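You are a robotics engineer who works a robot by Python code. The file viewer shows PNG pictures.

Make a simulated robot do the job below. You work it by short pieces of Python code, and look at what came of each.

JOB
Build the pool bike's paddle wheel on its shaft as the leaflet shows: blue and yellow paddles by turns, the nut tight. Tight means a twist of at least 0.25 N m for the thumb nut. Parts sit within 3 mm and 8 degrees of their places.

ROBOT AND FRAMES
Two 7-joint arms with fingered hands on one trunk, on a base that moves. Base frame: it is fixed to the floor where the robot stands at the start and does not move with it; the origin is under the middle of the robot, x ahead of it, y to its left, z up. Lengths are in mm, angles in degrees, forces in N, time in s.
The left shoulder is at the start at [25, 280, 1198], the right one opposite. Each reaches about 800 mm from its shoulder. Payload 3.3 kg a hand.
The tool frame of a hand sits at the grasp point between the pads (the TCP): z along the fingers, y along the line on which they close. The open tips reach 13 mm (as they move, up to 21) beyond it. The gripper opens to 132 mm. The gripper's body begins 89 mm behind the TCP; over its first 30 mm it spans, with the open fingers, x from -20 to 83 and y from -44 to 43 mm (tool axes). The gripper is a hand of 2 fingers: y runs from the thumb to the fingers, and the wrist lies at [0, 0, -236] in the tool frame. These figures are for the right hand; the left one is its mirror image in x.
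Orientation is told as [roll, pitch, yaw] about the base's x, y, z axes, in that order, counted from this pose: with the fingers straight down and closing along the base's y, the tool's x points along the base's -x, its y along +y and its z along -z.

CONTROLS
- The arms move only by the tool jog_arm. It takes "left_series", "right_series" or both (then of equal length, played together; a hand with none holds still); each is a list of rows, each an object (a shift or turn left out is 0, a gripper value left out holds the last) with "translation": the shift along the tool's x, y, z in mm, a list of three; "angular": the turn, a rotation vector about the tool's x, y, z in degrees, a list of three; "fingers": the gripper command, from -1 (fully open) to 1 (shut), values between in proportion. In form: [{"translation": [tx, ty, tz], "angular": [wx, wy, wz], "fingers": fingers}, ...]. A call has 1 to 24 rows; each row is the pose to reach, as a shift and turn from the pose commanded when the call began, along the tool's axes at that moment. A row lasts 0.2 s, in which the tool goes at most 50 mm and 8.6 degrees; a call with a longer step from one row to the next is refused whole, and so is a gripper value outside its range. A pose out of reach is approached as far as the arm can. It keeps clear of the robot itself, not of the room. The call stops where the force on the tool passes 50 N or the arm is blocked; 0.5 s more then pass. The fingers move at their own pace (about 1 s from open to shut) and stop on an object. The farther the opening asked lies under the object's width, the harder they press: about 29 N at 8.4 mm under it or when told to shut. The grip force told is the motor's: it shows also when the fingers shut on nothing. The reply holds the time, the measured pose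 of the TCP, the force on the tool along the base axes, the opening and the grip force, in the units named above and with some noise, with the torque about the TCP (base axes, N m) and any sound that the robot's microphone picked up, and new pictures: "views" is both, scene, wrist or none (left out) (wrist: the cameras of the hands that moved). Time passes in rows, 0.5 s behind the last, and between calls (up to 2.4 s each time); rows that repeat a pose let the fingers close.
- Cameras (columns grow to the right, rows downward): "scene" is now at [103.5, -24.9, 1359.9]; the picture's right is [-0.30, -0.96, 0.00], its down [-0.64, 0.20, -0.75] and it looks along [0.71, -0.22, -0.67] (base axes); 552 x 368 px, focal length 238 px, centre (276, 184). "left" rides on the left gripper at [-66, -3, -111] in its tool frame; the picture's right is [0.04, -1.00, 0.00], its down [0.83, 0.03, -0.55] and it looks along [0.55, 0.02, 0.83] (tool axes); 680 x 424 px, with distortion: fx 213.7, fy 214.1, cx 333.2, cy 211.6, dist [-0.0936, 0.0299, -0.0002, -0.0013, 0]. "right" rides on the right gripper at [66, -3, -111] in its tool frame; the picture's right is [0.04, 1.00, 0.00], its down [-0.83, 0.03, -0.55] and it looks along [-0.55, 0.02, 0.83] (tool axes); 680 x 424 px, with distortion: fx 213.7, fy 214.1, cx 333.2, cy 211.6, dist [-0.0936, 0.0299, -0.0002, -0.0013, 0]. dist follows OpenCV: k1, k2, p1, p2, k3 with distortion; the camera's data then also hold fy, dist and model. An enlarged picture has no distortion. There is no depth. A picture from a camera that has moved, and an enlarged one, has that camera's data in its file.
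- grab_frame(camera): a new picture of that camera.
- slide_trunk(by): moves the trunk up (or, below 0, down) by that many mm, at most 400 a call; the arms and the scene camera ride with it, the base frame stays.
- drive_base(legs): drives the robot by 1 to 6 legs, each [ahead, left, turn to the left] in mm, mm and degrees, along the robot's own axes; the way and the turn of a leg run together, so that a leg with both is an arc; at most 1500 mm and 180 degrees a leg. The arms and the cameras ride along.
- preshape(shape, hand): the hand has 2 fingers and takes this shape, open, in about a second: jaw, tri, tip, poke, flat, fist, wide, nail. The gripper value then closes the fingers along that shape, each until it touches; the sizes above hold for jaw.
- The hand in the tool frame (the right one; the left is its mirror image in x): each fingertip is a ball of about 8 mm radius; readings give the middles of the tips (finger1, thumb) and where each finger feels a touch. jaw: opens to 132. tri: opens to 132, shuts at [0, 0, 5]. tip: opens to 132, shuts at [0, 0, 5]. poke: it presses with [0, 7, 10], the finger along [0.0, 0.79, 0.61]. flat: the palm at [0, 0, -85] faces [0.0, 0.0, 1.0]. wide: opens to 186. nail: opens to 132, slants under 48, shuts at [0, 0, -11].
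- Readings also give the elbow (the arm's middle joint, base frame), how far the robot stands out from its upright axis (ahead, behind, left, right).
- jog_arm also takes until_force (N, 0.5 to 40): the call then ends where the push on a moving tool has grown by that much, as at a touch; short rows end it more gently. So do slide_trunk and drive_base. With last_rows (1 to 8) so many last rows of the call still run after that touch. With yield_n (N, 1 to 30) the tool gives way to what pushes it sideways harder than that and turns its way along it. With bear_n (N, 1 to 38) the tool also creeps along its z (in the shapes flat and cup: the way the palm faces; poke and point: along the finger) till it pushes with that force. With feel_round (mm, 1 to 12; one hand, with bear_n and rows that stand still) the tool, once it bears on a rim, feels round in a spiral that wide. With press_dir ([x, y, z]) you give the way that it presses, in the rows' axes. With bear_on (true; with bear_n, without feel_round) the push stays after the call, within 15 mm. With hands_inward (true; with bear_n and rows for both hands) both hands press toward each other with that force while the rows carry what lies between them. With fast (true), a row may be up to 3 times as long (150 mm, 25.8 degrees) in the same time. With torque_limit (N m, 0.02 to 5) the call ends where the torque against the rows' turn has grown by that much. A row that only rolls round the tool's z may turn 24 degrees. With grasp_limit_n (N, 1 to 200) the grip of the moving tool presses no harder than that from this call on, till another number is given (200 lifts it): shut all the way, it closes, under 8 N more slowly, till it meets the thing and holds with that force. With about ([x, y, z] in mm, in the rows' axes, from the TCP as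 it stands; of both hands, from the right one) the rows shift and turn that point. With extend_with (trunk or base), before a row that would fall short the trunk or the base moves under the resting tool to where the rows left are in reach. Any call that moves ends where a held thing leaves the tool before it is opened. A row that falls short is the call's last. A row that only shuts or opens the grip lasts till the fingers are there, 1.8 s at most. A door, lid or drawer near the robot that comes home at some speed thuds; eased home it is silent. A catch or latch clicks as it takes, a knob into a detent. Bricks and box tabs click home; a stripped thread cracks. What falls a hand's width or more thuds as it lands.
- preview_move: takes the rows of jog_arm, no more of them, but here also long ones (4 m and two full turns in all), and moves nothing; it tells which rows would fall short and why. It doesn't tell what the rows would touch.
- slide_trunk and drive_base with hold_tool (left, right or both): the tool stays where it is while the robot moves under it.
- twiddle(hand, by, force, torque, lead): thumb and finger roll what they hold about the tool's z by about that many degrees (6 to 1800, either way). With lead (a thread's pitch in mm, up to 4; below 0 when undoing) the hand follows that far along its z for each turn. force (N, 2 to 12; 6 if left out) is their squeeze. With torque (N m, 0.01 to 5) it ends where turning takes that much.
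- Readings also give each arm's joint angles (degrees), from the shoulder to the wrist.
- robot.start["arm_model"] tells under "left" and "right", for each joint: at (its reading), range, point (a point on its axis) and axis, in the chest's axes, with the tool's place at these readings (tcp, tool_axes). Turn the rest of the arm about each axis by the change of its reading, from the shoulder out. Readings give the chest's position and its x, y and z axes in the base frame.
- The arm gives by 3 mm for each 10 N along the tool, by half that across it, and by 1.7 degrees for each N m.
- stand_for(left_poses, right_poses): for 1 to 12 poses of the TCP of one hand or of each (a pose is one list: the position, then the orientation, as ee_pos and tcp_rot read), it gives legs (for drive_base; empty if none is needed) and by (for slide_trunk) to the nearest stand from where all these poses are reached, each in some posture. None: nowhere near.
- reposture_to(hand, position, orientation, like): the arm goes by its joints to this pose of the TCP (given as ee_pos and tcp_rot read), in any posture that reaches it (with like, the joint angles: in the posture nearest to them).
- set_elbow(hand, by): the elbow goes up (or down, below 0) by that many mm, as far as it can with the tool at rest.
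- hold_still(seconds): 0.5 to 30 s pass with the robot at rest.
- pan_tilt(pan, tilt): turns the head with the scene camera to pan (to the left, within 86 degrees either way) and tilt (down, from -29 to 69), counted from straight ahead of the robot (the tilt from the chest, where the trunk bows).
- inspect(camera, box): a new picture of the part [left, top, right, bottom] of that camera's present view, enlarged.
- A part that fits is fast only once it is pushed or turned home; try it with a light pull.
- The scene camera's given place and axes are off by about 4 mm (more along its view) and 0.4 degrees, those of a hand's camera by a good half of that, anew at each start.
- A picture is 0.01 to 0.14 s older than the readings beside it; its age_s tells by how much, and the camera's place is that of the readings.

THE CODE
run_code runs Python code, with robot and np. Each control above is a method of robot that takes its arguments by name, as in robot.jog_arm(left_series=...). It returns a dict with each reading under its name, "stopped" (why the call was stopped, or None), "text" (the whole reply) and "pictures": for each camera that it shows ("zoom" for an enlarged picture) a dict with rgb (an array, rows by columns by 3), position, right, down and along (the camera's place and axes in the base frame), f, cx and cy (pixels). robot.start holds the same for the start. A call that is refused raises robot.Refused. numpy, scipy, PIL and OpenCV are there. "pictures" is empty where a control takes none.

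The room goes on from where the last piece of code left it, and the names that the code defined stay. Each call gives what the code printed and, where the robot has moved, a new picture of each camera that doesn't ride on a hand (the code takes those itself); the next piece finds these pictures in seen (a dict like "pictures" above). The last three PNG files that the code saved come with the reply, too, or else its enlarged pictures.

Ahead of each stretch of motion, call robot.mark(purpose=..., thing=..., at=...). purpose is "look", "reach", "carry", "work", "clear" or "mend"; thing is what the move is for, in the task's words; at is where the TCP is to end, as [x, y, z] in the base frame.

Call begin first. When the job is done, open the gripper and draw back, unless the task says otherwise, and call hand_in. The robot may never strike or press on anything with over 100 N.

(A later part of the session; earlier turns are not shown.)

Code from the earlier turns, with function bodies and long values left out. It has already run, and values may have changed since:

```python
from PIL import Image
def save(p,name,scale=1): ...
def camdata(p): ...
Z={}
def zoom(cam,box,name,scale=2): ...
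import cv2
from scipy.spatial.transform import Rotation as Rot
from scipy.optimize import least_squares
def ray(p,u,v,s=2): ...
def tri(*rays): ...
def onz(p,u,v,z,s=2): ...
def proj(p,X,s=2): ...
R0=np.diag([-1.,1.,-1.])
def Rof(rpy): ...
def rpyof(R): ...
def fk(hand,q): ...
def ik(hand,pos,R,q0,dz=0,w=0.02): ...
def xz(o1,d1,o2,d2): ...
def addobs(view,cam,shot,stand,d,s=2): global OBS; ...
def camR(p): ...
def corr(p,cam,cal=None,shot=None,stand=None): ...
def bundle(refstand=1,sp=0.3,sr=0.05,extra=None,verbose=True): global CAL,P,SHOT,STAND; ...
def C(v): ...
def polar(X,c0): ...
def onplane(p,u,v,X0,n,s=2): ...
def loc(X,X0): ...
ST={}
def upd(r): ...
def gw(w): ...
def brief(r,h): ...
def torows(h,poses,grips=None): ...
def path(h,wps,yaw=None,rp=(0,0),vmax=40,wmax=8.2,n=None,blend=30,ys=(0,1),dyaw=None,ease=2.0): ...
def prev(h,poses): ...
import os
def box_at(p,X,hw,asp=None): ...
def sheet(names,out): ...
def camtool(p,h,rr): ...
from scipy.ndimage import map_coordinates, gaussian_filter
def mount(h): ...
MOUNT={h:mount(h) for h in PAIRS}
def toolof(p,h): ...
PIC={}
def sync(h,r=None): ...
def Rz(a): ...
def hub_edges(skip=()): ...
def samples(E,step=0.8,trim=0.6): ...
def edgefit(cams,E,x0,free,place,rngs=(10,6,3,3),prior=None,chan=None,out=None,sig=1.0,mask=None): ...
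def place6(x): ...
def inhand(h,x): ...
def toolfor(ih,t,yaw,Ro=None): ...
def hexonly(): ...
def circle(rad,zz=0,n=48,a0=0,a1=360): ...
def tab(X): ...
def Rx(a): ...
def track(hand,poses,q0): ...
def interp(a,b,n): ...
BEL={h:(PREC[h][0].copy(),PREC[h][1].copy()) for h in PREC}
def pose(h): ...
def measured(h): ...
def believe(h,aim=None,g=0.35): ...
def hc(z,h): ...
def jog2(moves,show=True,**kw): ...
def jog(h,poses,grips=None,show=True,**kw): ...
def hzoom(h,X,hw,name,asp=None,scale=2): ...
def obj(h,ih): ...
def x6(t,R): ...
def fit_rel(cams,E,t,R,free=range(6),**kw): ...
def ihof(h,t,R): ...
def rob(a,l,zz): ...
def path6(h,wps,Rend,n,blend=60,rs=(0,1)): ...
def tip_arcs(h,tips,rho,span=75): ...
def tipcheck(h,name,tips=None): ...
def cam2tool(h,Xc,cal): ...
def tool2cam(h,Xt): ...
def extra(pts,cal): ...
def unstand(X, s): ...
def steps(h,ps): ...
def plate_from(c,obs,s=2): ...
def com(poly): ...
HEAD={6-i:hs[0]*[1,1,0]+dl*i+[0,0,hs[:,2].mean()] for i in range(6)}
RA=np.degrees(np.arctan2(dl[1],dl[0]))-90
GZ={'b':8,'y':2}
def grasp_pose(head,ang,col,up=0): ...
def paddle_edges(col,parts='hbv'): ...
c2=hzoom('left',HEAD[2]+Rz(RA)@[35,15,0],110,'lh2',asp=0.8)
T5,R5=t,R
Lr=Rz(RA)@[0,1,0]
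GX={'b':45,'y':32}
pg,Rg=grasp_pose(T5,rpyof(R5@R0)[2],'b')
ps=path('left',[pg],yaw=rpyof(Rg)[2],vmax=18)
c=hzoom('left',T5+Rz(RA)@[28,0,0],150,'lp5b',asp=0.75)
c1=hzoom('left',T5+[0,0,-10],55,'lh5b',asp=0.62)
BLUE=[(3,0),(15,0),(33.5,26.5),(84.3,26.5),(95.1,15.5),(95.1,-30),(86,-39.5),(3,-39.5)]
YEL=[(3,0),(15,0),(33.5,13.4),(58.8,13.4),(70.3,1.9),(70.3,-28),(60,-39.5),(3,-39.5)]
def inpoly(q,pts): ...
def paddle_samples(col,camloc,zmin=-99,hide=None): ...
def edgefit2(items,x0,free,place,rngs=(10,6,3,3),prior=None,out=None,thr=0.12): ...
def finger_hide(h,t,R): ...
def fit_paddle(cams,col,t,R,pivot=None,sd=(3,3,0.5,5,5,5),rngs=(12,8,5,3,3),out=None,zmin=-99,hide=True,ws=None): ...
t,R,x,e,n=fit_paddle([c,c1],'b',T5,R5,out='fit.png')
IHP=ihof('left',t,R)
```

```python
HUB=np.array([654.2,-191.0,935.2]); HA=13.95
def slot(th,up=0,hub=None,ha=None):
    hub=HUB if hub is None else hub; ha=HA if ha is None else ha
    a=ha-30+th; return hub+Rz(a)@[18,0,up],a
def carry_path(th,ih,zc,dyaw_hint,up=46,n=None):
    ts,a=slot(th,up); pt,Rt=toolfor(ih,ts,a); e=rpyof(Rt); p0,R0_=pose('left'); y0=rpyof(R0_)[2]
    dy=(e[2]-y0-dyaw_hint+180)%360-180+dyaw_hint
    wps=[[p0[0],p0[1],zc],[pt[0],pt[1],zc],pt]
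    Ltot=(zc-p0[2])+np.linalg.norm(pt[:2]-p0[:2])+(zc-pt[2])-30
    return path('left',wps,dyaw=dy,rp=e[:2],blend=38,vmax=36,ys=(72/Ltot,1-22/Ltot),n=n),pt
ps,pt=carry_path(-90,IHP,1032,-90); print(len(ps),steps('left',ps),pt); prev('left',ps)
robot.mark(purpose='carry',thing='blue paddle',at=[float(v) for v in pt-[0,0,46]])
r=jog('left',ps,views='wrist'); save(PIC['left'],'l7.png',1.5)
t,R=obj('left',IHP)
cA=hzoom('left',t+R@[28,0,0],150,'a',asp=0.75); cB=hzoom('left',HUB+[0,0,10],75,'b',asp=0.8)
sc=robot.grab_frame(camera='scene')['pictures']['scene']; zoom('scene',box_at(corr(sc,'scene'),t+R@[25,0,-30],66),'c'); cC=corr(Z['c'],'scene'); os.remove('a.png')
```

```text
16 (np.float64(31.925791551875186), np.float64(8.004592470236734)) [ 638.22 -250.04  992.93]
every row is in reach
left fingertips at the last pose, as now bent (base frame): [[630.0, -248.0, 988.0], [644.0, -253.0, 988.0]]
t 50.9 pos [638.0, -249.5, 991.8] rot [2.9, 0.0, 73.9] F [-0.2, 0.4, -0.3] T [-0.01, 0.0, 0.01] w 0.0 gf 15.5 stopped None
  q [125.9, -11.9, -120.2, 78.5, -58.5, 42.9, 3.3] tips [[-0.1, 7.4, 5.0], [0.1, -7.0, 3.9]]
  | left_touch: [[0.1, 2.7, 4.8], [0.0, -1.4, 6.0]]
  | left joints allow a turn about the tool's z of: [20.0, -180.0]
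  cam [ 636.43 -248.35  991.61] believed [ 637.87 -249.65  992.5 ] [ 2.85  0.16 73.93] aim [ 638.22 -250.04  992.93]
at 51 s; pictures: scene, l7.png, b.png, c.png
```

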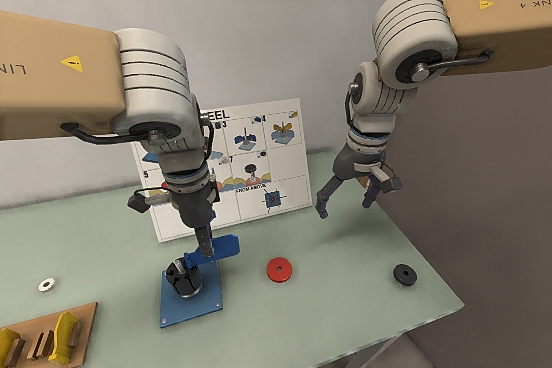

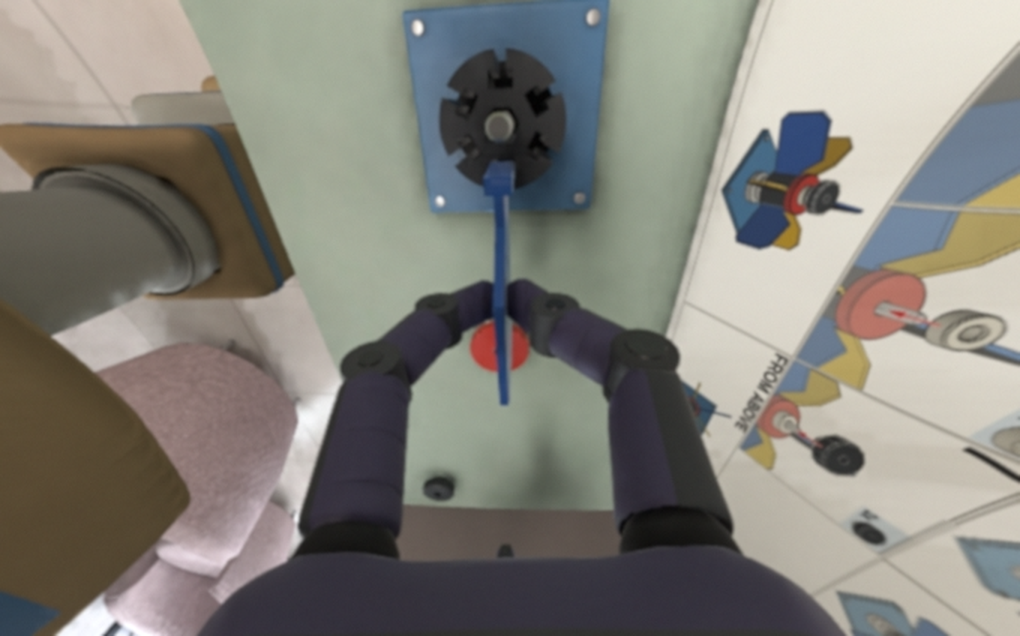

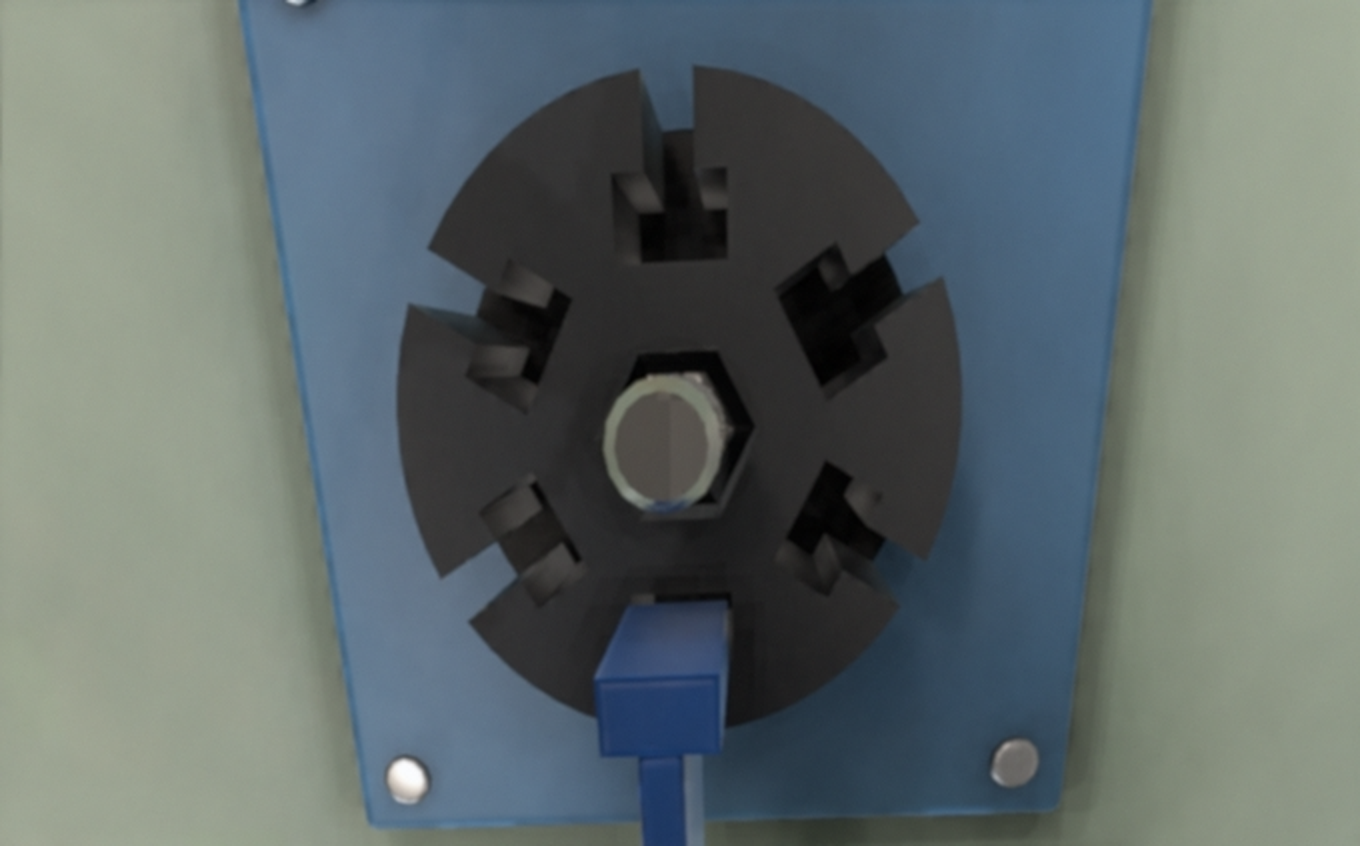

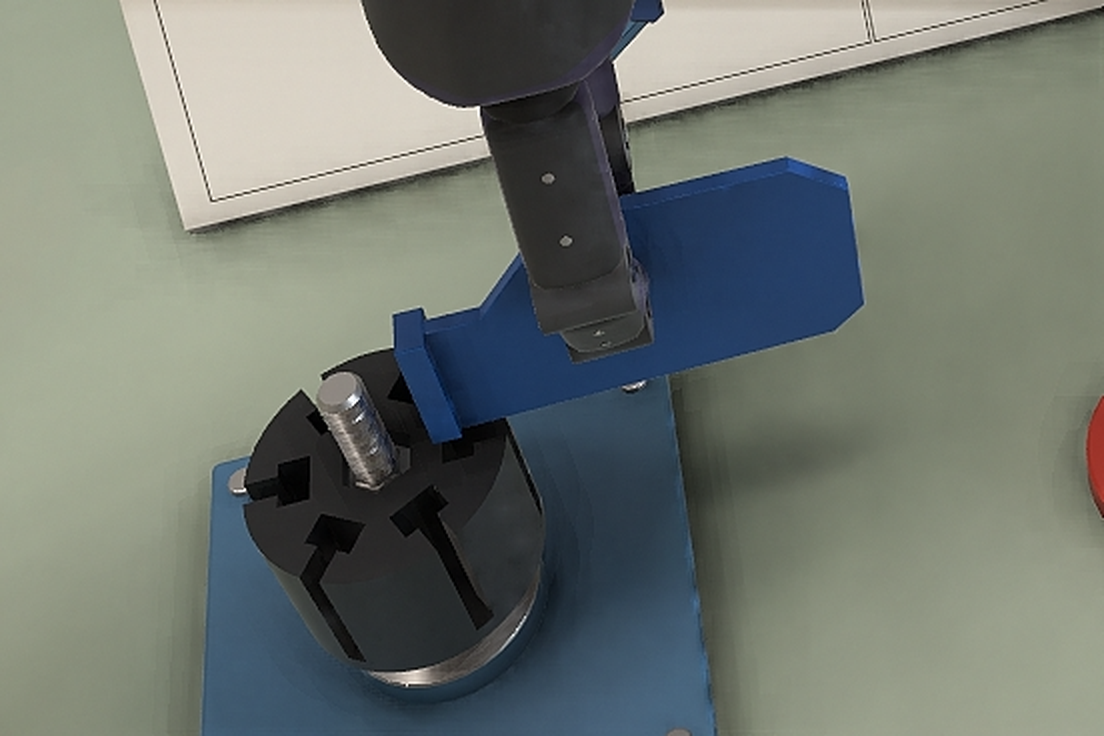

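```python
def hub_samples(skip=(),hexa=False):
    E=[]
    for k in range(6):
        Rk=Rz(60*k)
        if hexa: E.append((Rk@[7.36,-4.25,0],Rk@[7.36,4.25,0]))
        E+=circle(28.9,0,6,60*k+6,60*k+54)
        if k in skip: continue
        pl_=[(28.8,2.4),(21.4,2.4),(21.4,5.4),(14.6,5.4),(14.6,-5.4),(21.4,-5.4),(21.4,-2.4),(28.8,-2.4)]
        for a,b in zip(pl_[:-1],pl_[1:]): E.append((Rk@[*a,0],Rk@[*b,0]))
    return samples(E,0.7,0.5)
def occluded(S,cam,pads):
    """S world points; pads: list of (col,t,R); also the thread"""
    v=cam-S; v/=np.linalg.norm(v,axis=1)[:,None]; ts=np.arange(0.5,110,0.5); Q=S[:,None,:]+v[:,None,:]*ts[None,:,None]; m=np.zeros(Q.shape[:2],bool)
    for col,t,R in pads:
        q=(Q-t)@R; o=BLUE if col=='b' else YEL
        m|=(np.abs(q[...,1])<3)&inpoly(o,q[...,[0,2]]); m|=(np.abs(q[...,0])<4)&(np.abs(q[...,1])<6)&(q[...,2]<1)&(q[...,2]>-41)
    m|=(np.hypot(Q[...,0]-HUB[0],Q[...,1]-HUB[1])<6.5)&(Q[...,2]<HUB[2]+31)
    return m.any(1)
PLACED=[]
def fit_hub(cam,pads,out=None,rngs=(14,8,4,3),t0=None):
    S,D=hub_samples(); t0=HUB if t0 is None else t0
    allp=pads+[(col,*[f(*slot(th)) for f in (lambda t,a:t,lambda t,a:Rz(a))]) for col,th in PLACED]
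    ok=~occluded(S@Rz(HA).T+t0,cam['position'],allp)
    return edgefit2([(cam,S[ok],D[ok],1.5 if cam['rgb'].shape[1]>600 else 1.0,1.)],[*t0,0,0,HA],[0,1,2,5],place6,rngs,out=out,thr=0.08)
def moved(cam,xa,xb):
    """shift a picture's camera so that a hub seen at xa lands at xb"""
    Rd=Rz(xb[5]-xa[5]); q=dict(cam); q.update(position=Rd@(cam['position']-xa[:3])+xb[:3],right=Rd@cam['right'],down=Rd@cam['down'],along=Rd@cam['along']); return q
def report(t,R,xh,th):
    ts,a=slot(th,0,xh[:3],xh[5]); Rs_=Rz(a)
    print('  head foot in slot frame',Rs_.T@(t+R@[0,0,-40]-ts),' top',Rs_.T@(t-ts),' angles',Rot.from_matrix(Rs_.T@R).as_euler('xyz',degrees=True))
t,R=obj('left',IHP)
xh,e,n=fit_hub(cB,[('b',t,R)],out='fith.png'); print('hub hand',xh,e,n)
xs,e,n=fit_hub(cC,[('b',t,R)]); print('hub scene',xs,e,n)
cC2=moved(cC,xs,xh)
t1,R1,x,e,n=fit_paddle([cA,cB],'b',t,R); print('hand only',x,e,n); report(t1,R1,xh,-90)
t2,R2,x,e,n=fit_paddle([cA,cB,cC2],'b',t,R,sd=(3,3,2,5,5,5),out='fit.png'); print('both',x,e,n); report(t2,R2,xh,-90)
print([loc_ for loc_ in (np.round(R2.T@(onplane(cC2,*uv,t2+R2@[0,-2,0],R2[:,1])-t2),1) for uv in [(863,304),(835,332),(508,417),(848,181),(791,165)])])
```

```text
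hub hand [ 653.8  -190.87  936.63    0.      0.     13.61] 0.22 457
hub scene [ 652.18 -190.72  935.31    0.      0.     13.63] 0.18 354
hand only [ 0.07 -0.12  0.94  0.38  0.51  0.02] 0.22 1182
  head foot in slot frame [-0.69  0.23  5.55]  top [-0.28 -0.01 45.55]  angles [0.35 0.59 0.37]
both [ 0.19 -0.2   0.55  0.42  0.65 -0.1 ] 0.26 1457
  head foot in slot frame [-0.69  0.27  5.28]  top [-0.17  0.   45.27]  angles [0.38 0.74 0.25]
[array([ 96.2,  -2. , -30.6]), array([ 88.8,  -2. , -39.2]), array([ 13.1,  -2. , -39.3]), array([96.9, -2. , 17.9]), array([85.4, -2. , 28.3])]
at 51 s; pictures: fith.png
```

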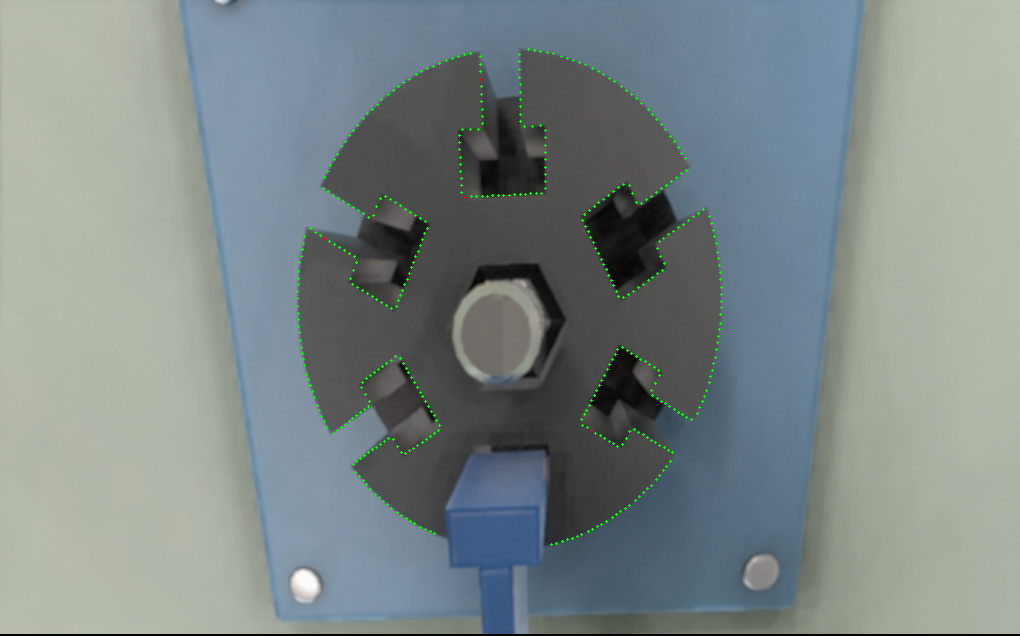

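View /workdir/runs/start0/fit.png

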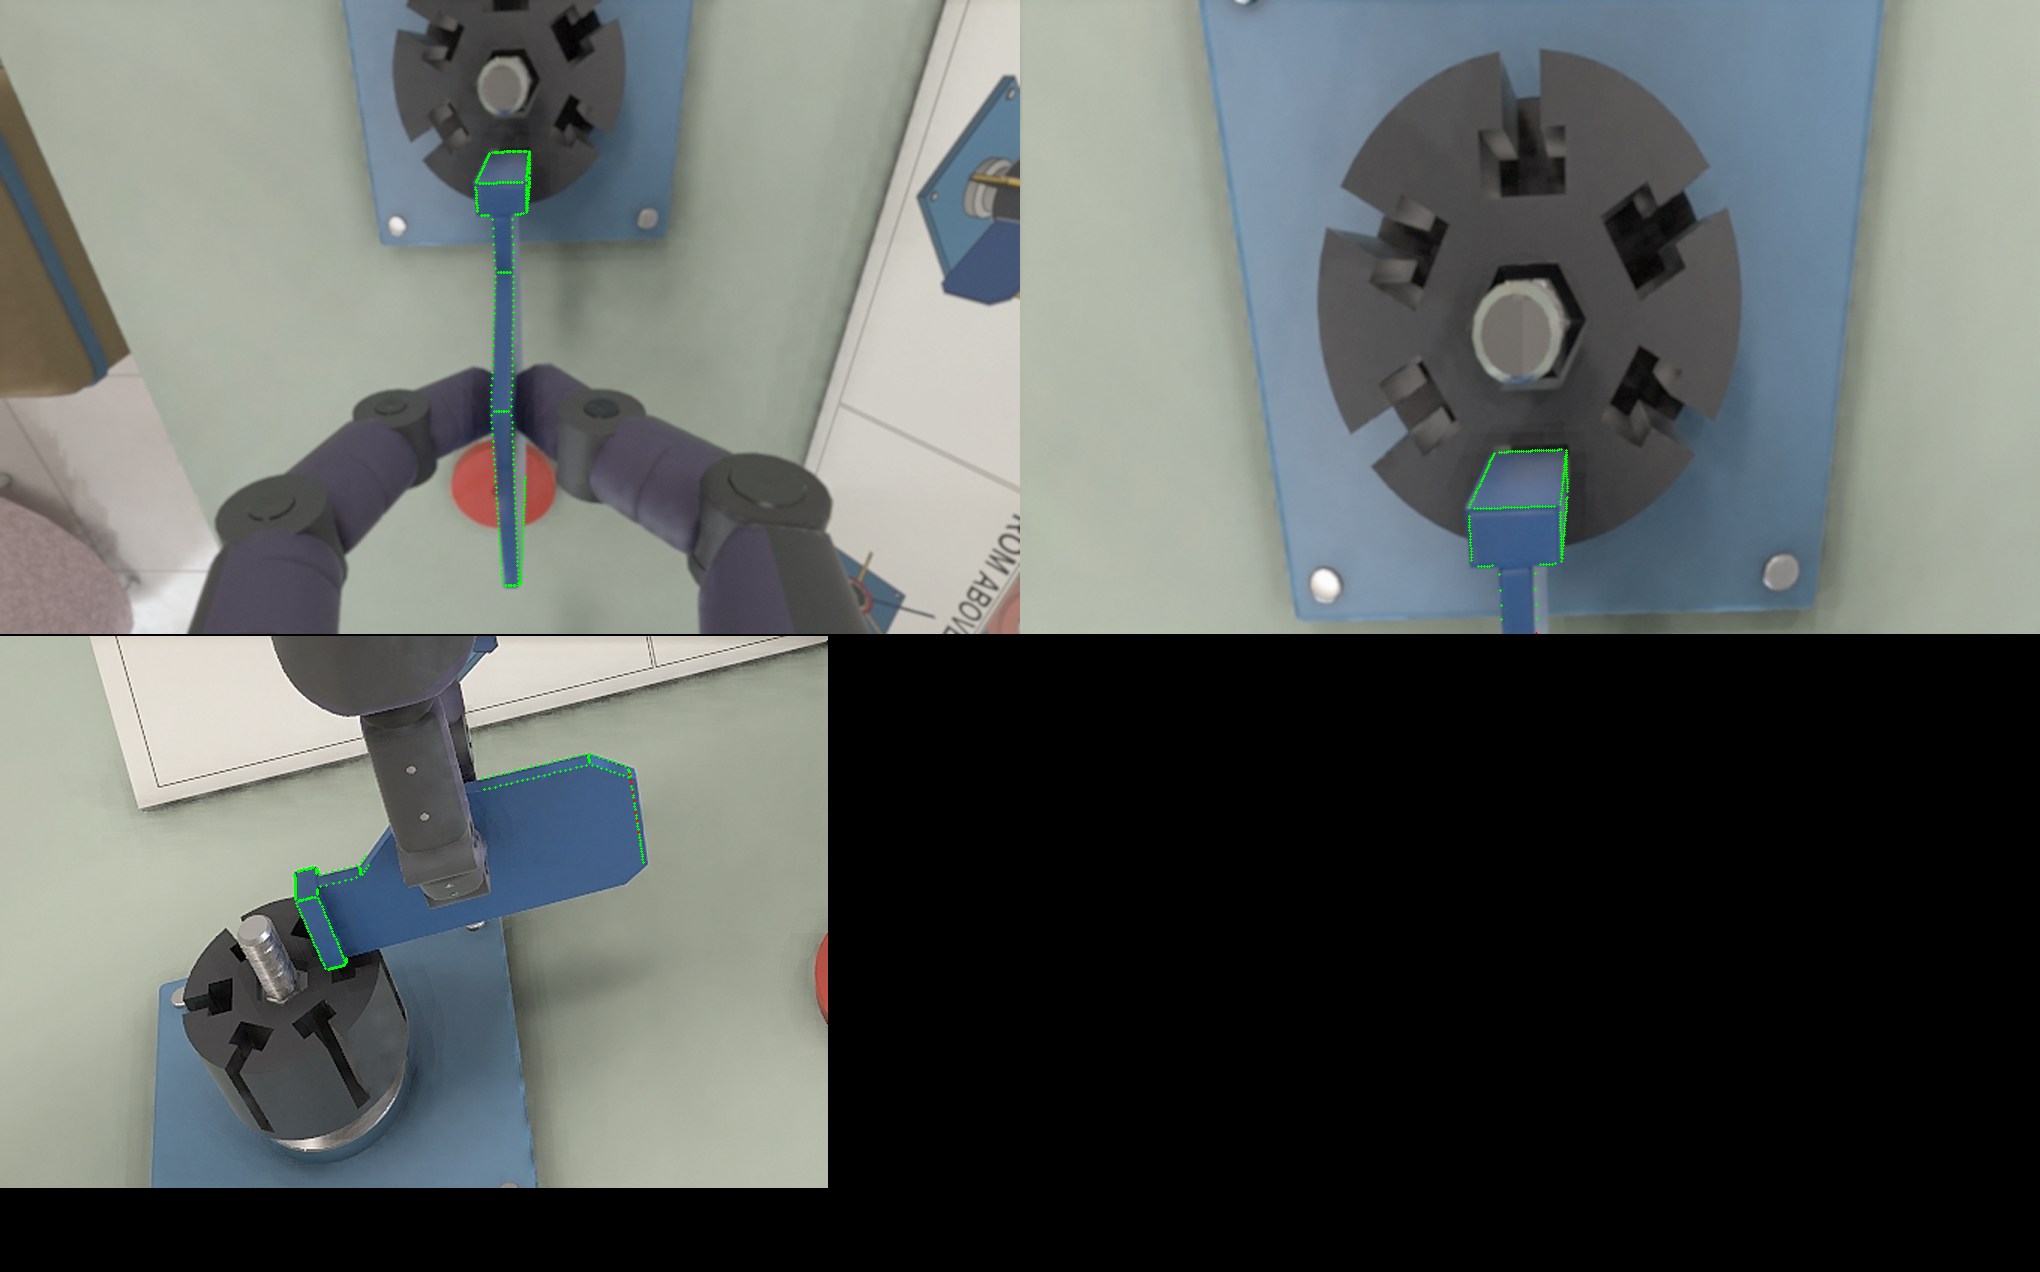

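```python
IHP=ihof('left',t2,R2); XH=xh.copy()
def ins_poses(th,ups,ih=None,xh=None):
    xh=XH if xh is None else xh; ih=IHP if ih is None else ih
    return [toolfor(ih,*slot(th,u,xh[:3],xh[5])) for u in ups]
def measure(col,th,scene=True,out='fit.png',zmin=None,sd=(3,3,2,5,5,5)):
    global IHP,XH,cA,cB,cC
    t,R=obj('left',IHP)
    cA=hzoom('left',t+R@[28 if col=='b' else 20,0,0],150 if col=='b' else 130,'a',asp=0.75); cB=hzoom('left',XH[:3]+[0,0,10],75*170/(pose('left')[0][2]+111-935),'b',asp=0.8)
    xh,e,n=fit_hub(cB,[(col,t,R)],t0=XH[:3]); print('hub hand',xh,e,n); cams=[cA,cB]
    if scene:
        sc=robot.grab_frame(camera='scene')['pictures']['scene']; zoom('scene',box_at(corr(sc,'scene'),(t+R@[35,0,-10]+HUB)/2,60),'c'); cC=corr(Z['c'],'scene')
        xs,e,n=fit_hub(cC,[(col,t,R)],t0=HUBS); print('hub scene',xs,e,n); cams.append(moved(cC,xs,xh))
    zmin=xh[2]-t[2]+1.0 if zmin is None else zmin
    t2,R2,x,e,n=fit_paddle(cams,col,t,R,sd=sd,out=out,zmin=zmin); print('slip',x,e,n); report(t2,R2,xh,th)
    for f_ in ('a.png','b.png','c.png'):
        if os.path.exists(f_): os.remove(f_)
    im=Image.open(out); os.remove(out); im.resize((im.width*3//4,im.height*3//4),Image.LANCZOS).save('fit%d.png'%int(ST['clock']))
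    IHP=ihof('left',t2,R2); XH=xh.copy(); return t2,R2
HUBS=xs[:3].copy()
robot.mark(purpose='carry',thing='blue paddle',at=[float(v) for v in ins_poses(-90,[0])[0][0]])
r=jog('left',ins_poses(-90,[44,42.5,41,39.5,38,36,34]),until_force=2.5)
t,R=measure('b',-90)
```

```text
t 52.7 pos [638.7, -250.7, 980.8] rot [3.3, 0.8, 73.5] F [0.2, 0.4, 0.2] T [0.0, -0.01, 0.02] w 0.0 gf 15.2 stopped None
  q [124.4, -11.1, -120.3, 79.0, -57.6, 41.5, 3.0] tips [[-0.1, 7.4, 5.0], [0.1, -7.0, 3.9]]
  | left_touch: [[-1.0, 3.7, 4.6], [0.7, -1.1, 5.3]]
  | left joints allow a turn about the tool's z of: [40.0, -180.0]
  cam [ 638.05 -249.62  981.93] believed [ 637.97 -249.83  981.63] [ 3.24  0.87 73.62] aim [ 637.75 -249.65  981.78]
hub hand [ 652.79 -190.87  934.71    0.      0.     13.84] 0.23 456
hub scene [ 652.31 -190.73  935.26    0.      0.     13.72] 0.18 367
slip [ 0.02  0.01 -0.18 -0.5   0.5   0.26] 0.24 1328
  head foot in slot frame [-0.6   0.59 -3.99]  top [-0.23  0.94 36.  ]  angles [-0.5   0.53 -0.04]
at 53 s; pictures: scene, fit52.png
```

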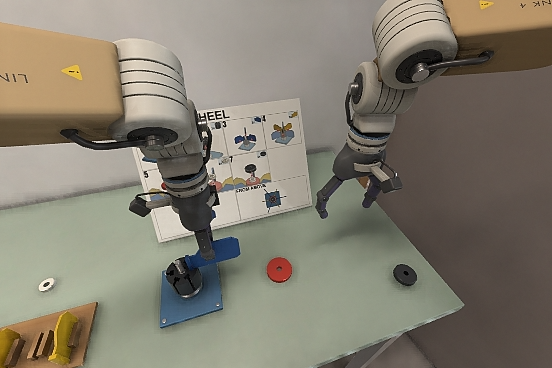

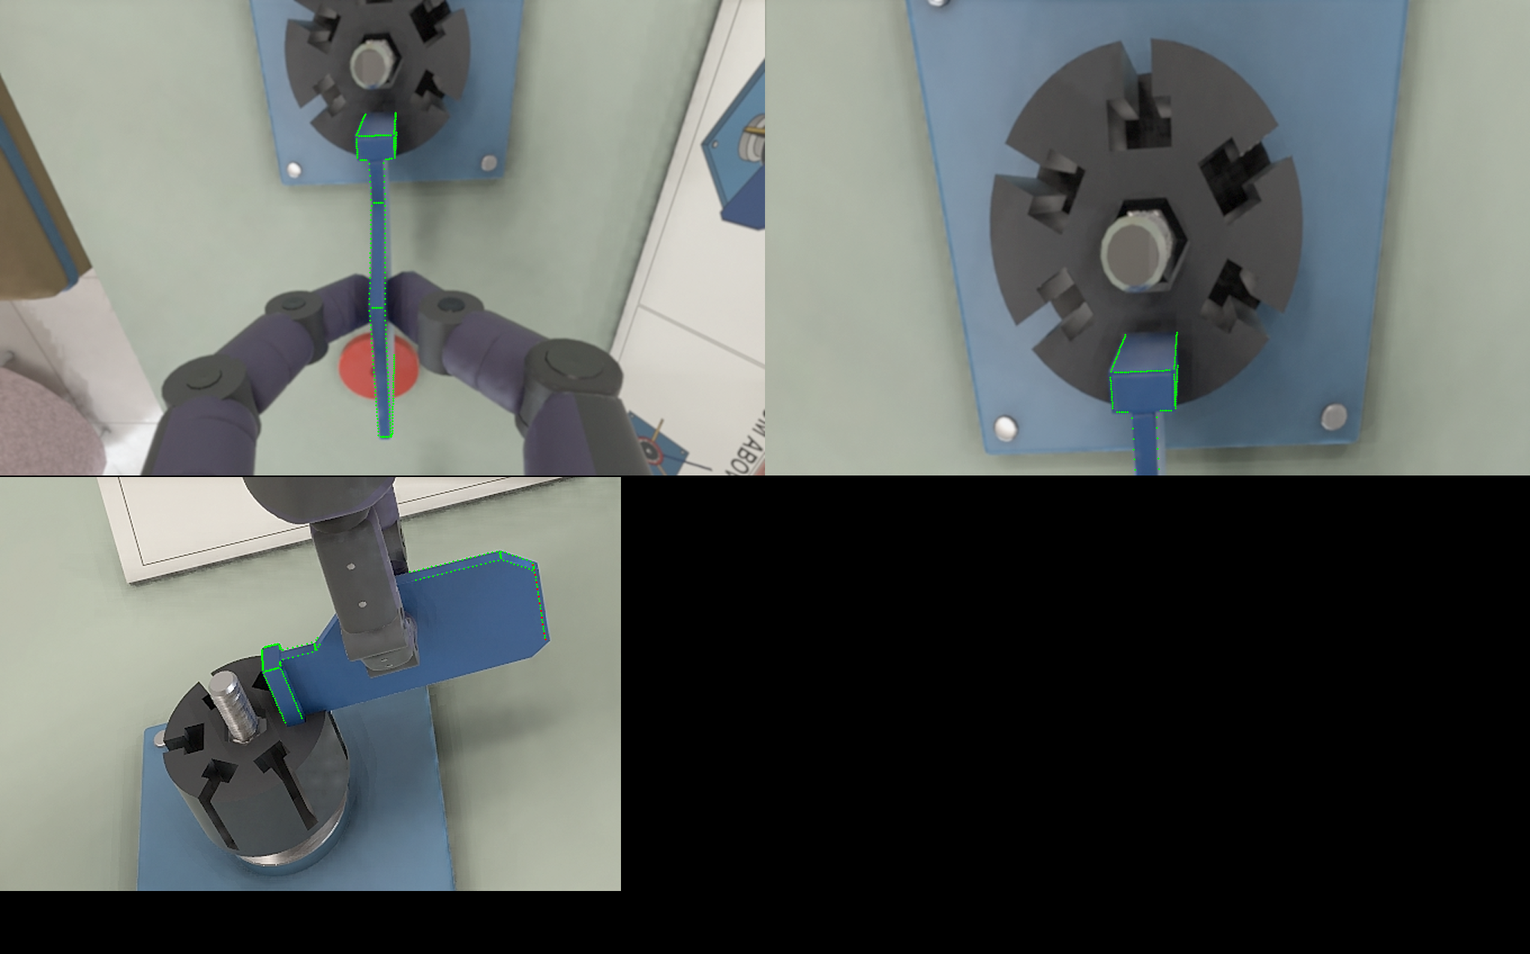

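```python
r=jog('left',ins_poses(-90,[32,27,22,17,12,7,3.5,1.5,0,-1]),until_force=3)
t,R=measure('b',-90)
```

```text
t 55.0 pos [636.6, -249.6, 946.8] rot [2.7, 1.3, 73.4] F [-0.9, 0.4, -0.3] T [0.01, 0.0, 0.0] w 0.0 gf 14.7 stopped None
  q [120.6, -11.0, -122.5, 81.9, -53.3, 35.8, 6.2] tips [[-0.1, 7.4, 5.0], [0.1, -7.0, 3.9]]
  | left_touch: [[0.4, 2.6, 4.8], [0.1, -0.9, 5.1]]
  | left joints allow a turn about the tool's z of: [50.0, -180.0]
  cam [ 634.64 -247.9   946.32] believed [ 636.49 -249.35  945.57] [ 2.73  1.35 73.57] aim [ 636.96 -249.67  945.04]
hub hand [ 653.13 -190.45  934.66    0.      0.     13.16] 0.2 492
hub scene [ 651.84 -190.74  935.8     0.      0.     13.04] 0.24 482
slip [ 1.2  -0.11 -0.29 -0.37  0.08 -0.31] 0.09 845
  head foot in slot frame [  1.42  -0.63 -40.6 ]  top [ 1.51 -0.38 -0.6 ]  angles [-0.36  0.13  0.3 ]
at 55 s; pictures: scene, fit55.png
```

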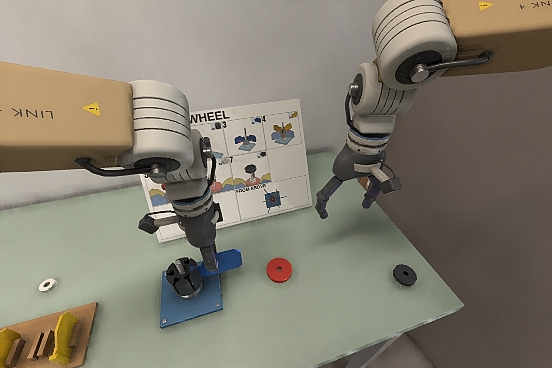

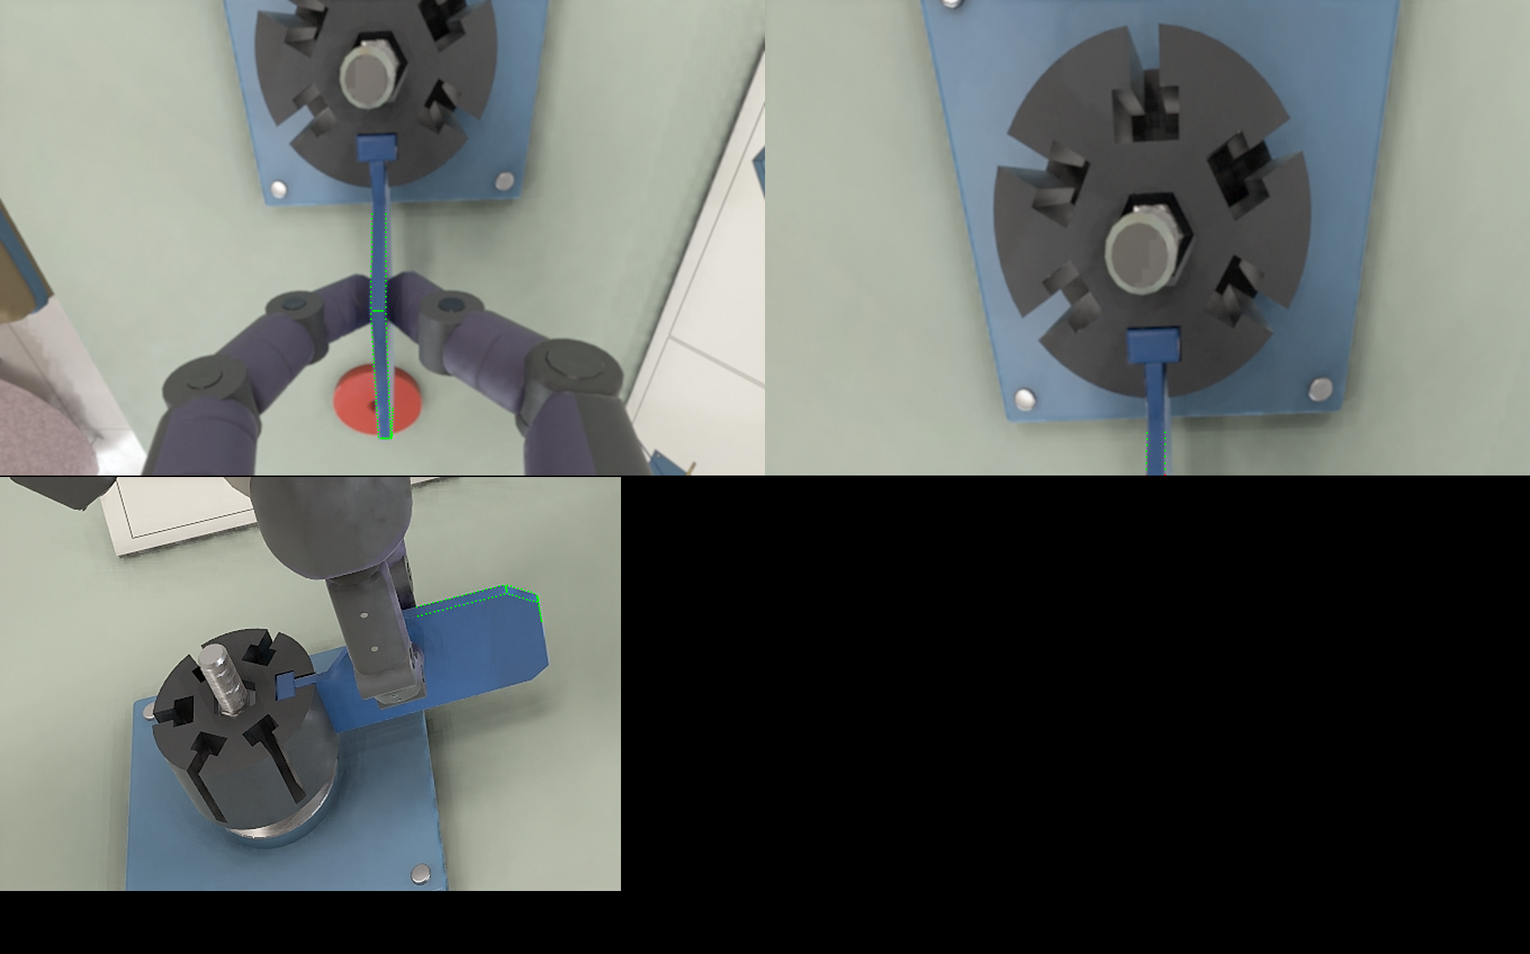

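```python
def in_tool(z,h,u,v,xp,s=2):
    Rs,t_=MOUNT[h]; q=dict(z); q.update(position=t_,right=Rs[:,0],down=Rs[:,1],along=Rs[:,2]); q=corr(q,h); return onplane(q,u,v,np.array([xp,0,0.]),np.array([1.,0,0]),s)
for xp in (-9,-11):
    print('open 23: distal',in_tool(Z['lp5'],'left',390,660,xp),in_tool(Z['lp5'],'left',942,655,xp),'rim',in_tool(Z['lp5'],'left',327,672,xp),in_tool(Z['lp5'],'left',1018,665,xp),'top',in_tool(Z['lp5'],'left',400,631,xp),'middle',in_tool(Z['lp5'],'left',1228,790,xp-2),in_tool(Z['lp5'],'left',1343,830,xp-2))
    print('shut: distal',in_tool(Z['lp5b'],'left',519,553,xp),in_tool(Z['lp5b'],'left',803,553,xp),'rim',in_tool(Z['lp5b'],'left',469,568,xp),'middle',in_tool(Z['lp5b'],'left',361,682,xp-2),in_tool(Z['lp5b'],'left',1020,652,xp-2),in_tool(Z['lp5b'],'left',1108,685,xp-2))
```

```text
open 23: distal [ -9.    35.28 -12.36] [ -9.   -29.13 -15.89] rim [ -9.    42.17 -14.56] [ -9.   -36.92 -18.61] top [-9.   35.75 -5.38] middle [-11.   -47.56 -43.63] [-11.   -54.34 -49.25]
shut: distal [ -9.    24.46 -11.24] [ -9.   -18.08 -14.35] rim [ -9.    31.26 -15.06] middle [-11.    37.35 -42.75] [-11.   -38.86 -41.38] [-11.   -45.92 -47.49]
open 23: distal [-11.    34.03 -15.73] [-11.   -28.15 -19.13] rim [-11.    40.68 -17.85] [-11.   -35.67 -21.76] top [-11.    34.48  -8.98] middle [-13.   -45.89 -46.  ] [-13.   -52.42 -51.42]
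shut: distal [-11.    23.59 -14.64] [-11.   -17.48 -17.64] rim [-11.    30.15 -18.33] middle [-13.    35.98 -45.15] [-13.   -37.49 -43.82] [-13.   -44.31 -49.72]
at 55 s; pictures: none, as the robot has not moved
```

```python
PLACED.append(('b',-90)); HUB=np.array([653.3,-190.7,935.2]); HA=13.5
def release_and_reach(k,col,dyaw_hint,name):
    global TP,RP
    p,R=pose('left'); pg,Rg=grasp_pose(HEAD[k],RA,col,40)
    robot.mark(purpose='clear',thing=name,at=[float(p[0]),float(p[1]),1000.])
    jog('left',[(p,R)],[gw(20)],show=False)
    robot.mark(purpose='reach',thing=('blue' if col=='b' else 'yellow')+' paddle',at=[float(v) for v in pg-[0,0,40]])
    p,R=pose('left'); y0=rpyof(R)[2]; dy=(RA+180-y0-dyaw_hint+180)%360-180+dyaw_hint
    Ltot=(1003-p[2])+np.linalg.norm(pg[:2]-p[:2])+(990-pg[2])-25
    ps=path('left',[[p[0],p[1],1003],[pg[0],pg[1],990],pg],dyaw=dy,blend=32,vmax=42,wmax=8.35,ys=(42/Ltot,1-8/Ltot))
    print(len(ps),steps('left',ps)); run_long('left',ps)
    c=hzoom('left',HEAD[k]+Rz(RA)@[35 if col=='b' else 25,0,0],100,'a',asp=0.9); c1=hzoom('left',HEAD[k]+[0,0,-10],42,'b',asp=0.62); os.remove('a.png'); os.remove('b.png')
    TP,RP,x,e,n=fit_paddle([c,c1],col,HEAD[k],Rz(RA),sd=(3,3,1,1,0.3,2),out='fitr.png',pivot=[0,0,0]); print('rack',x,e,n,ihof('left',TP,RP)[1])
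    im=Image.open('fitr.png'); os.remove('fitr.png'); im.resize((im.width*3//4,im.height*3//4)).save('rack%d.png'%k)
def run_long(h,ps,grips=None,**kw):
    if len(ps)>24:
        m=len(ps)//2; r=jog(h,ps[:m],None if grips is None else grips[:m],show=False,**kw)
        if r['stopped']: brief(r,h); raise SystemExit
        BEL[h]=(ps[m-1][0].copy(),ps[m-1][1].copy()); ps=ps[m:]; grips=None if grips is None else grips[m:]
    r=jog(h,ps,grips,**kw)
    if r['stopped']: raise SystemExit
    return r
release_and_reach(2,'b',90,'blue paddle')
```

```text
15 (np.float64(40.20370181621718), np.float64(7.541957007425542))
t 60.2 pos [740.0, 193.2, 949.5] rot [0.2, 0.0, 163.7] F [0.1, -0.4, -1.3] T [0.0, 0.0, 0.01] w 19.9 gf 0.1 stopped None
  q [136.2, 60.1, -141.8, 101.1, -74.9, 18.0, 34.0] tips [[0.9, 17.2, 4.5], [-0.7, -19.0, 4.5]]
  | left joints allow a turn about the tool's z of: [200.0, -140.0]
  cam [739.18 193.39 949.8 ] believed [739.26 193.86 950.37] [  0.05  -0.   163.62] aim [739.08 194.16 950.76]
rack [ 0.89  1.13  1.69  0.06 -0.19  0.07] 0.15 1103 [-44.37  -1.47  50.92]
at 60 s; pictures: scene, rack2.png
```

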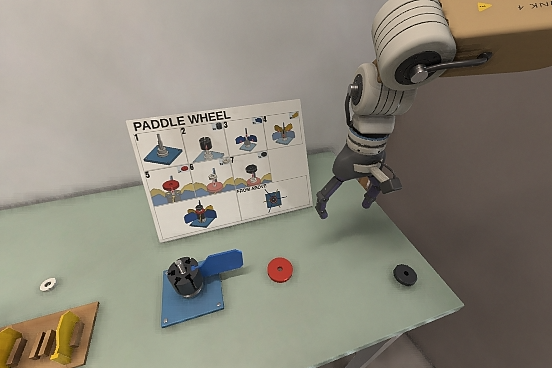

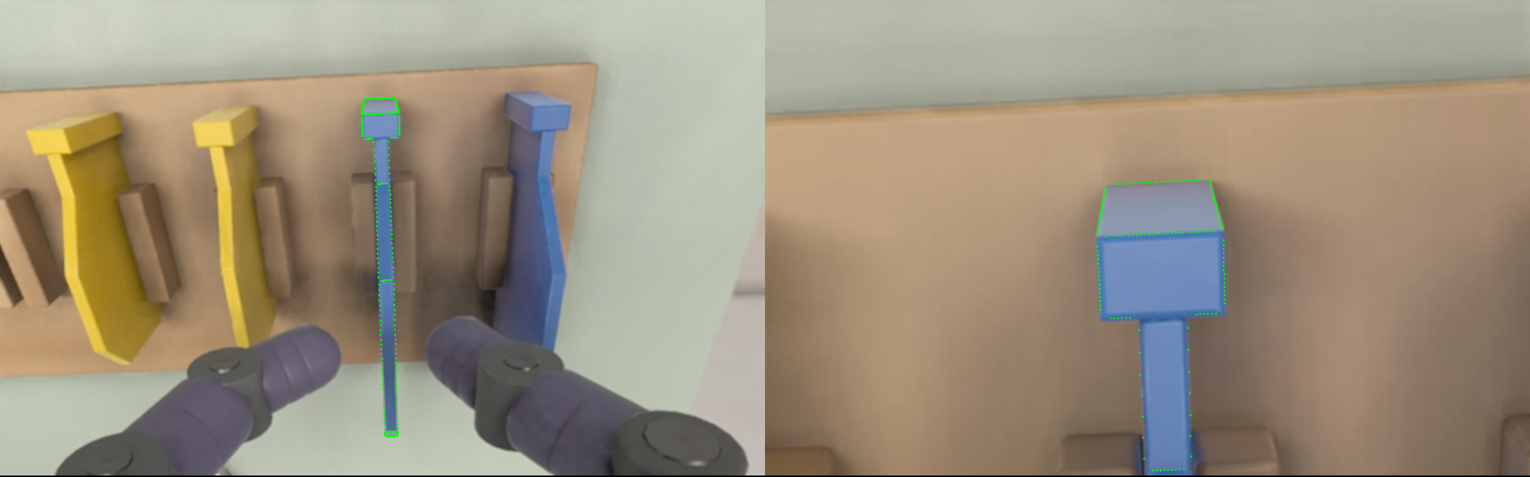

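```python
def grasp(col):
    global IHP
    pg,Rg=grasp_pose(TP,rpyof(RP@R0)[2],col); pg=pg-Rg@[0,0.6,0]
    ps=path('left',[pg],yaw=rpyof(Rg)[2],vmax=16)
    r=jog('left',ps+[ps[-1]],[gw(16)]*len(ps)+[1],grasp_limit_n=15)
    c=hzoom('left',TP+RP@[28 if col=='b' else 20,0,0],150 if col=='b' else 130,'a',asp=0.75); c1=hzoom('left',TP+[0,0,-10],55,'b',asp=0.62); os.remove('a.png'); os.remove('b.png')
    t,R,x,e,n=fit_paddle([c,c1],col,TP,RP,sd=(3,3,1,5,2,2),rngs=(16,10,5,3,3)); IHP=ihof('left',t,R); print('gripped',x,e,n,IHP[1],Rot.from_matrix(IHP[0]).as_euler('xyz',degrees=True))
    return r
def carry(col,th,hint,zc=None):
    global XH
    zc=zc or 975+40+GZ[col]+5+4
    ps,pt=carry_path(th,IHP,zc,hint,up=45); print(len(ps),steps('left',ps))
    robot.mark(purpose='carry',thing=('blue' if col=='b' else 'yellow')+' paddle',at=[float(v) for v in pt-[0,0,45]])
    if len(ps)<=24:
        txt=robot.preview_move(left_series=torows('left',ps))['text']
        if not txt.startswith('every'): print(txt); raise SystemExit
    run_long('left',ps); XH=np.array([*HUB,0,0,HA]); return measure(col,th)
r=grasp('b')
assert r['left_grasp_force']>8 and 'left_touch' in r
t,R=carry('b',30,30)
```

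```text
t 62.4 pos [739.8, 194.4, 909.0] rot [0.3, 0.0, 163.7] F [-0.3, -0.2, 0.8] T [-0.03, 0.0, 0.01] w 1.9 gf 15.0 stopped None
  q [127.3, 62.6, -136.8, 100.2, -73.1, 12.9, 33.3] tips [[1.0, 8.3, 4.0], [0.3, -6.8, 4.2]]
  | left_touch: [[0.1, 3.4, 3.7], [0.7, -1.1, 4.3]]
  | left joints allow a turn about the tool's z of: [200.0, -140.0]
  cam [739.39 194.89 911.21] believed [740.14 195.28 911.63] [  0.07  -0.02 163.66] aim [740.43 195.62 912.45]
gripped [ 0.14 -0.98  1.04  1.68  0.43 -0.03] 0.18 1196 [-44.73   0.88  10.81] [-178.18   -0.23    0.06]
16 (np.float64(35.752419456437735), np.float64(2.593814490035326))
t 66.7 pos [711.6, -175.3, 991.6] rot [1.8, 0.3, -166.6] F [0.1, -0.4, -0.3] T [-0.02, -0.01, 0.02] w 2.2 gf 14.7 stopped None
  q [121.0, 5.0, -116.2, 82.6, -68.6, 31.3, 107.3] tips [[1.0, 8.3, 4.0], [-0.6, -5.9, 4.1]]
  | left_touch: [[0.1, 2.9, 2.9], [-0.1, -0.6, 4.2]]
  | left joints allow a turn about the tool's z of: [300.0, -70.0]
  cam [ 711.09 -175.83  991.3 ] believed [ 713.05 -175.09  991.26] [   1.81    0.2  -166.5 ] aim [ 713.96 -174.83  991.16]
hub hand [ 654.25 -190.84  935.23    0.      0.     13.26] 0.23 420
hub scene [ 651.79 -190.76  935.89    0.      0.     13.05] 0.18 446
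slip [ 0.42 -0.06  0.29  0.7   0.26  0.09] 0.24 1548
  head foot in slot frame [-1.67  0.9   5.59]  top [-1.46  0.41 45.59]  angles [0.7  0.29 0.27]
at 67 s; pictures: scene, fit66.png
```

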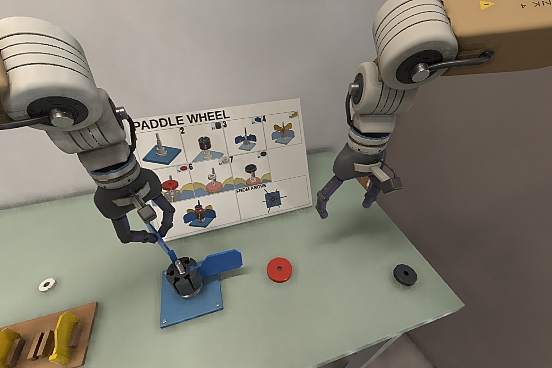

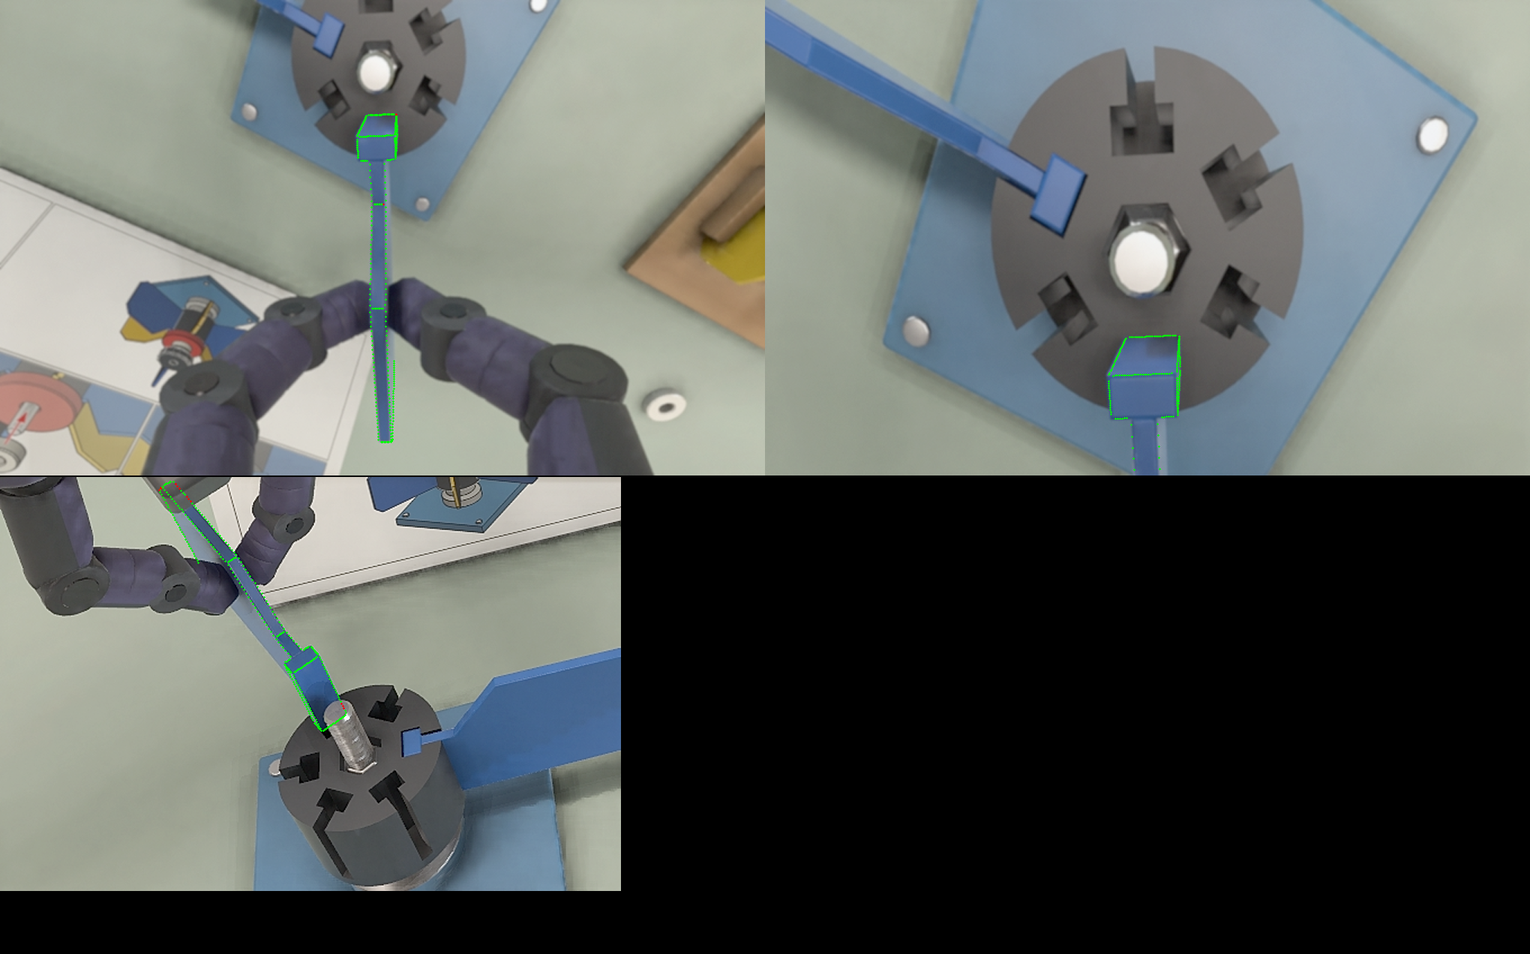

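```python
def enter(col,th):
    r=jog('left',ins_poses(th,[44,42.5,41,39.5,38,36,34]),until_force=2.5); return measure(col,th)
def finish(col,th):
    r=jog('left',ins_poses(th,[30,25,20,15,10,6,3,1,-0.3,-1.3]),until_force=3); return measure(col,th,zmin=-1)
t,R=enter('b',30)
```

```text
t 68.5 pos [716.3, -174.6, 980.3] rot [2.8, 0.4, -166.7] F [0.0, -0.3, -0.8] T [-0.02, 0.0, 0.0] w 2.2 gf 15.1 stopped None
  q [119.4, 6.0, -116.1, 83.8, -67.4, 28.7, 107.9] tips [[1.0, 8.3, 4.0], [-0.6, -5.9, 4.1]]
  | left_touch: [[0.6, 2.8, 3.6], [-0.2, -1.3, 4.2]]
  | left joints allow a turn about the tool's z of: [300.0, -70.0]
  cam [ 714.91 -174.33  979.15] believed [ 714.91 -174.96  979.82] [   2.58    0.45 -166.73] aim [ 714.54 -175.23  979.88]
hub hand [ 653.83 -190.68  934.87    0.      0.     13.08] 0.24 429
hub scene [ 651.84 -190.56  935.88    0.      0.     13.07] 0.19 446
slip [ 0.43 -0.06 -0.76 -0.11  1.   -0.08] 0.21 1376
  head foot in slot frame [ 0.36 -0.19 -5.62]  top [ 1.09 -0.07 34.37]  angles [-0.18  1.04  0.13]
at 68 s; pictures: scene, fit68.png
```

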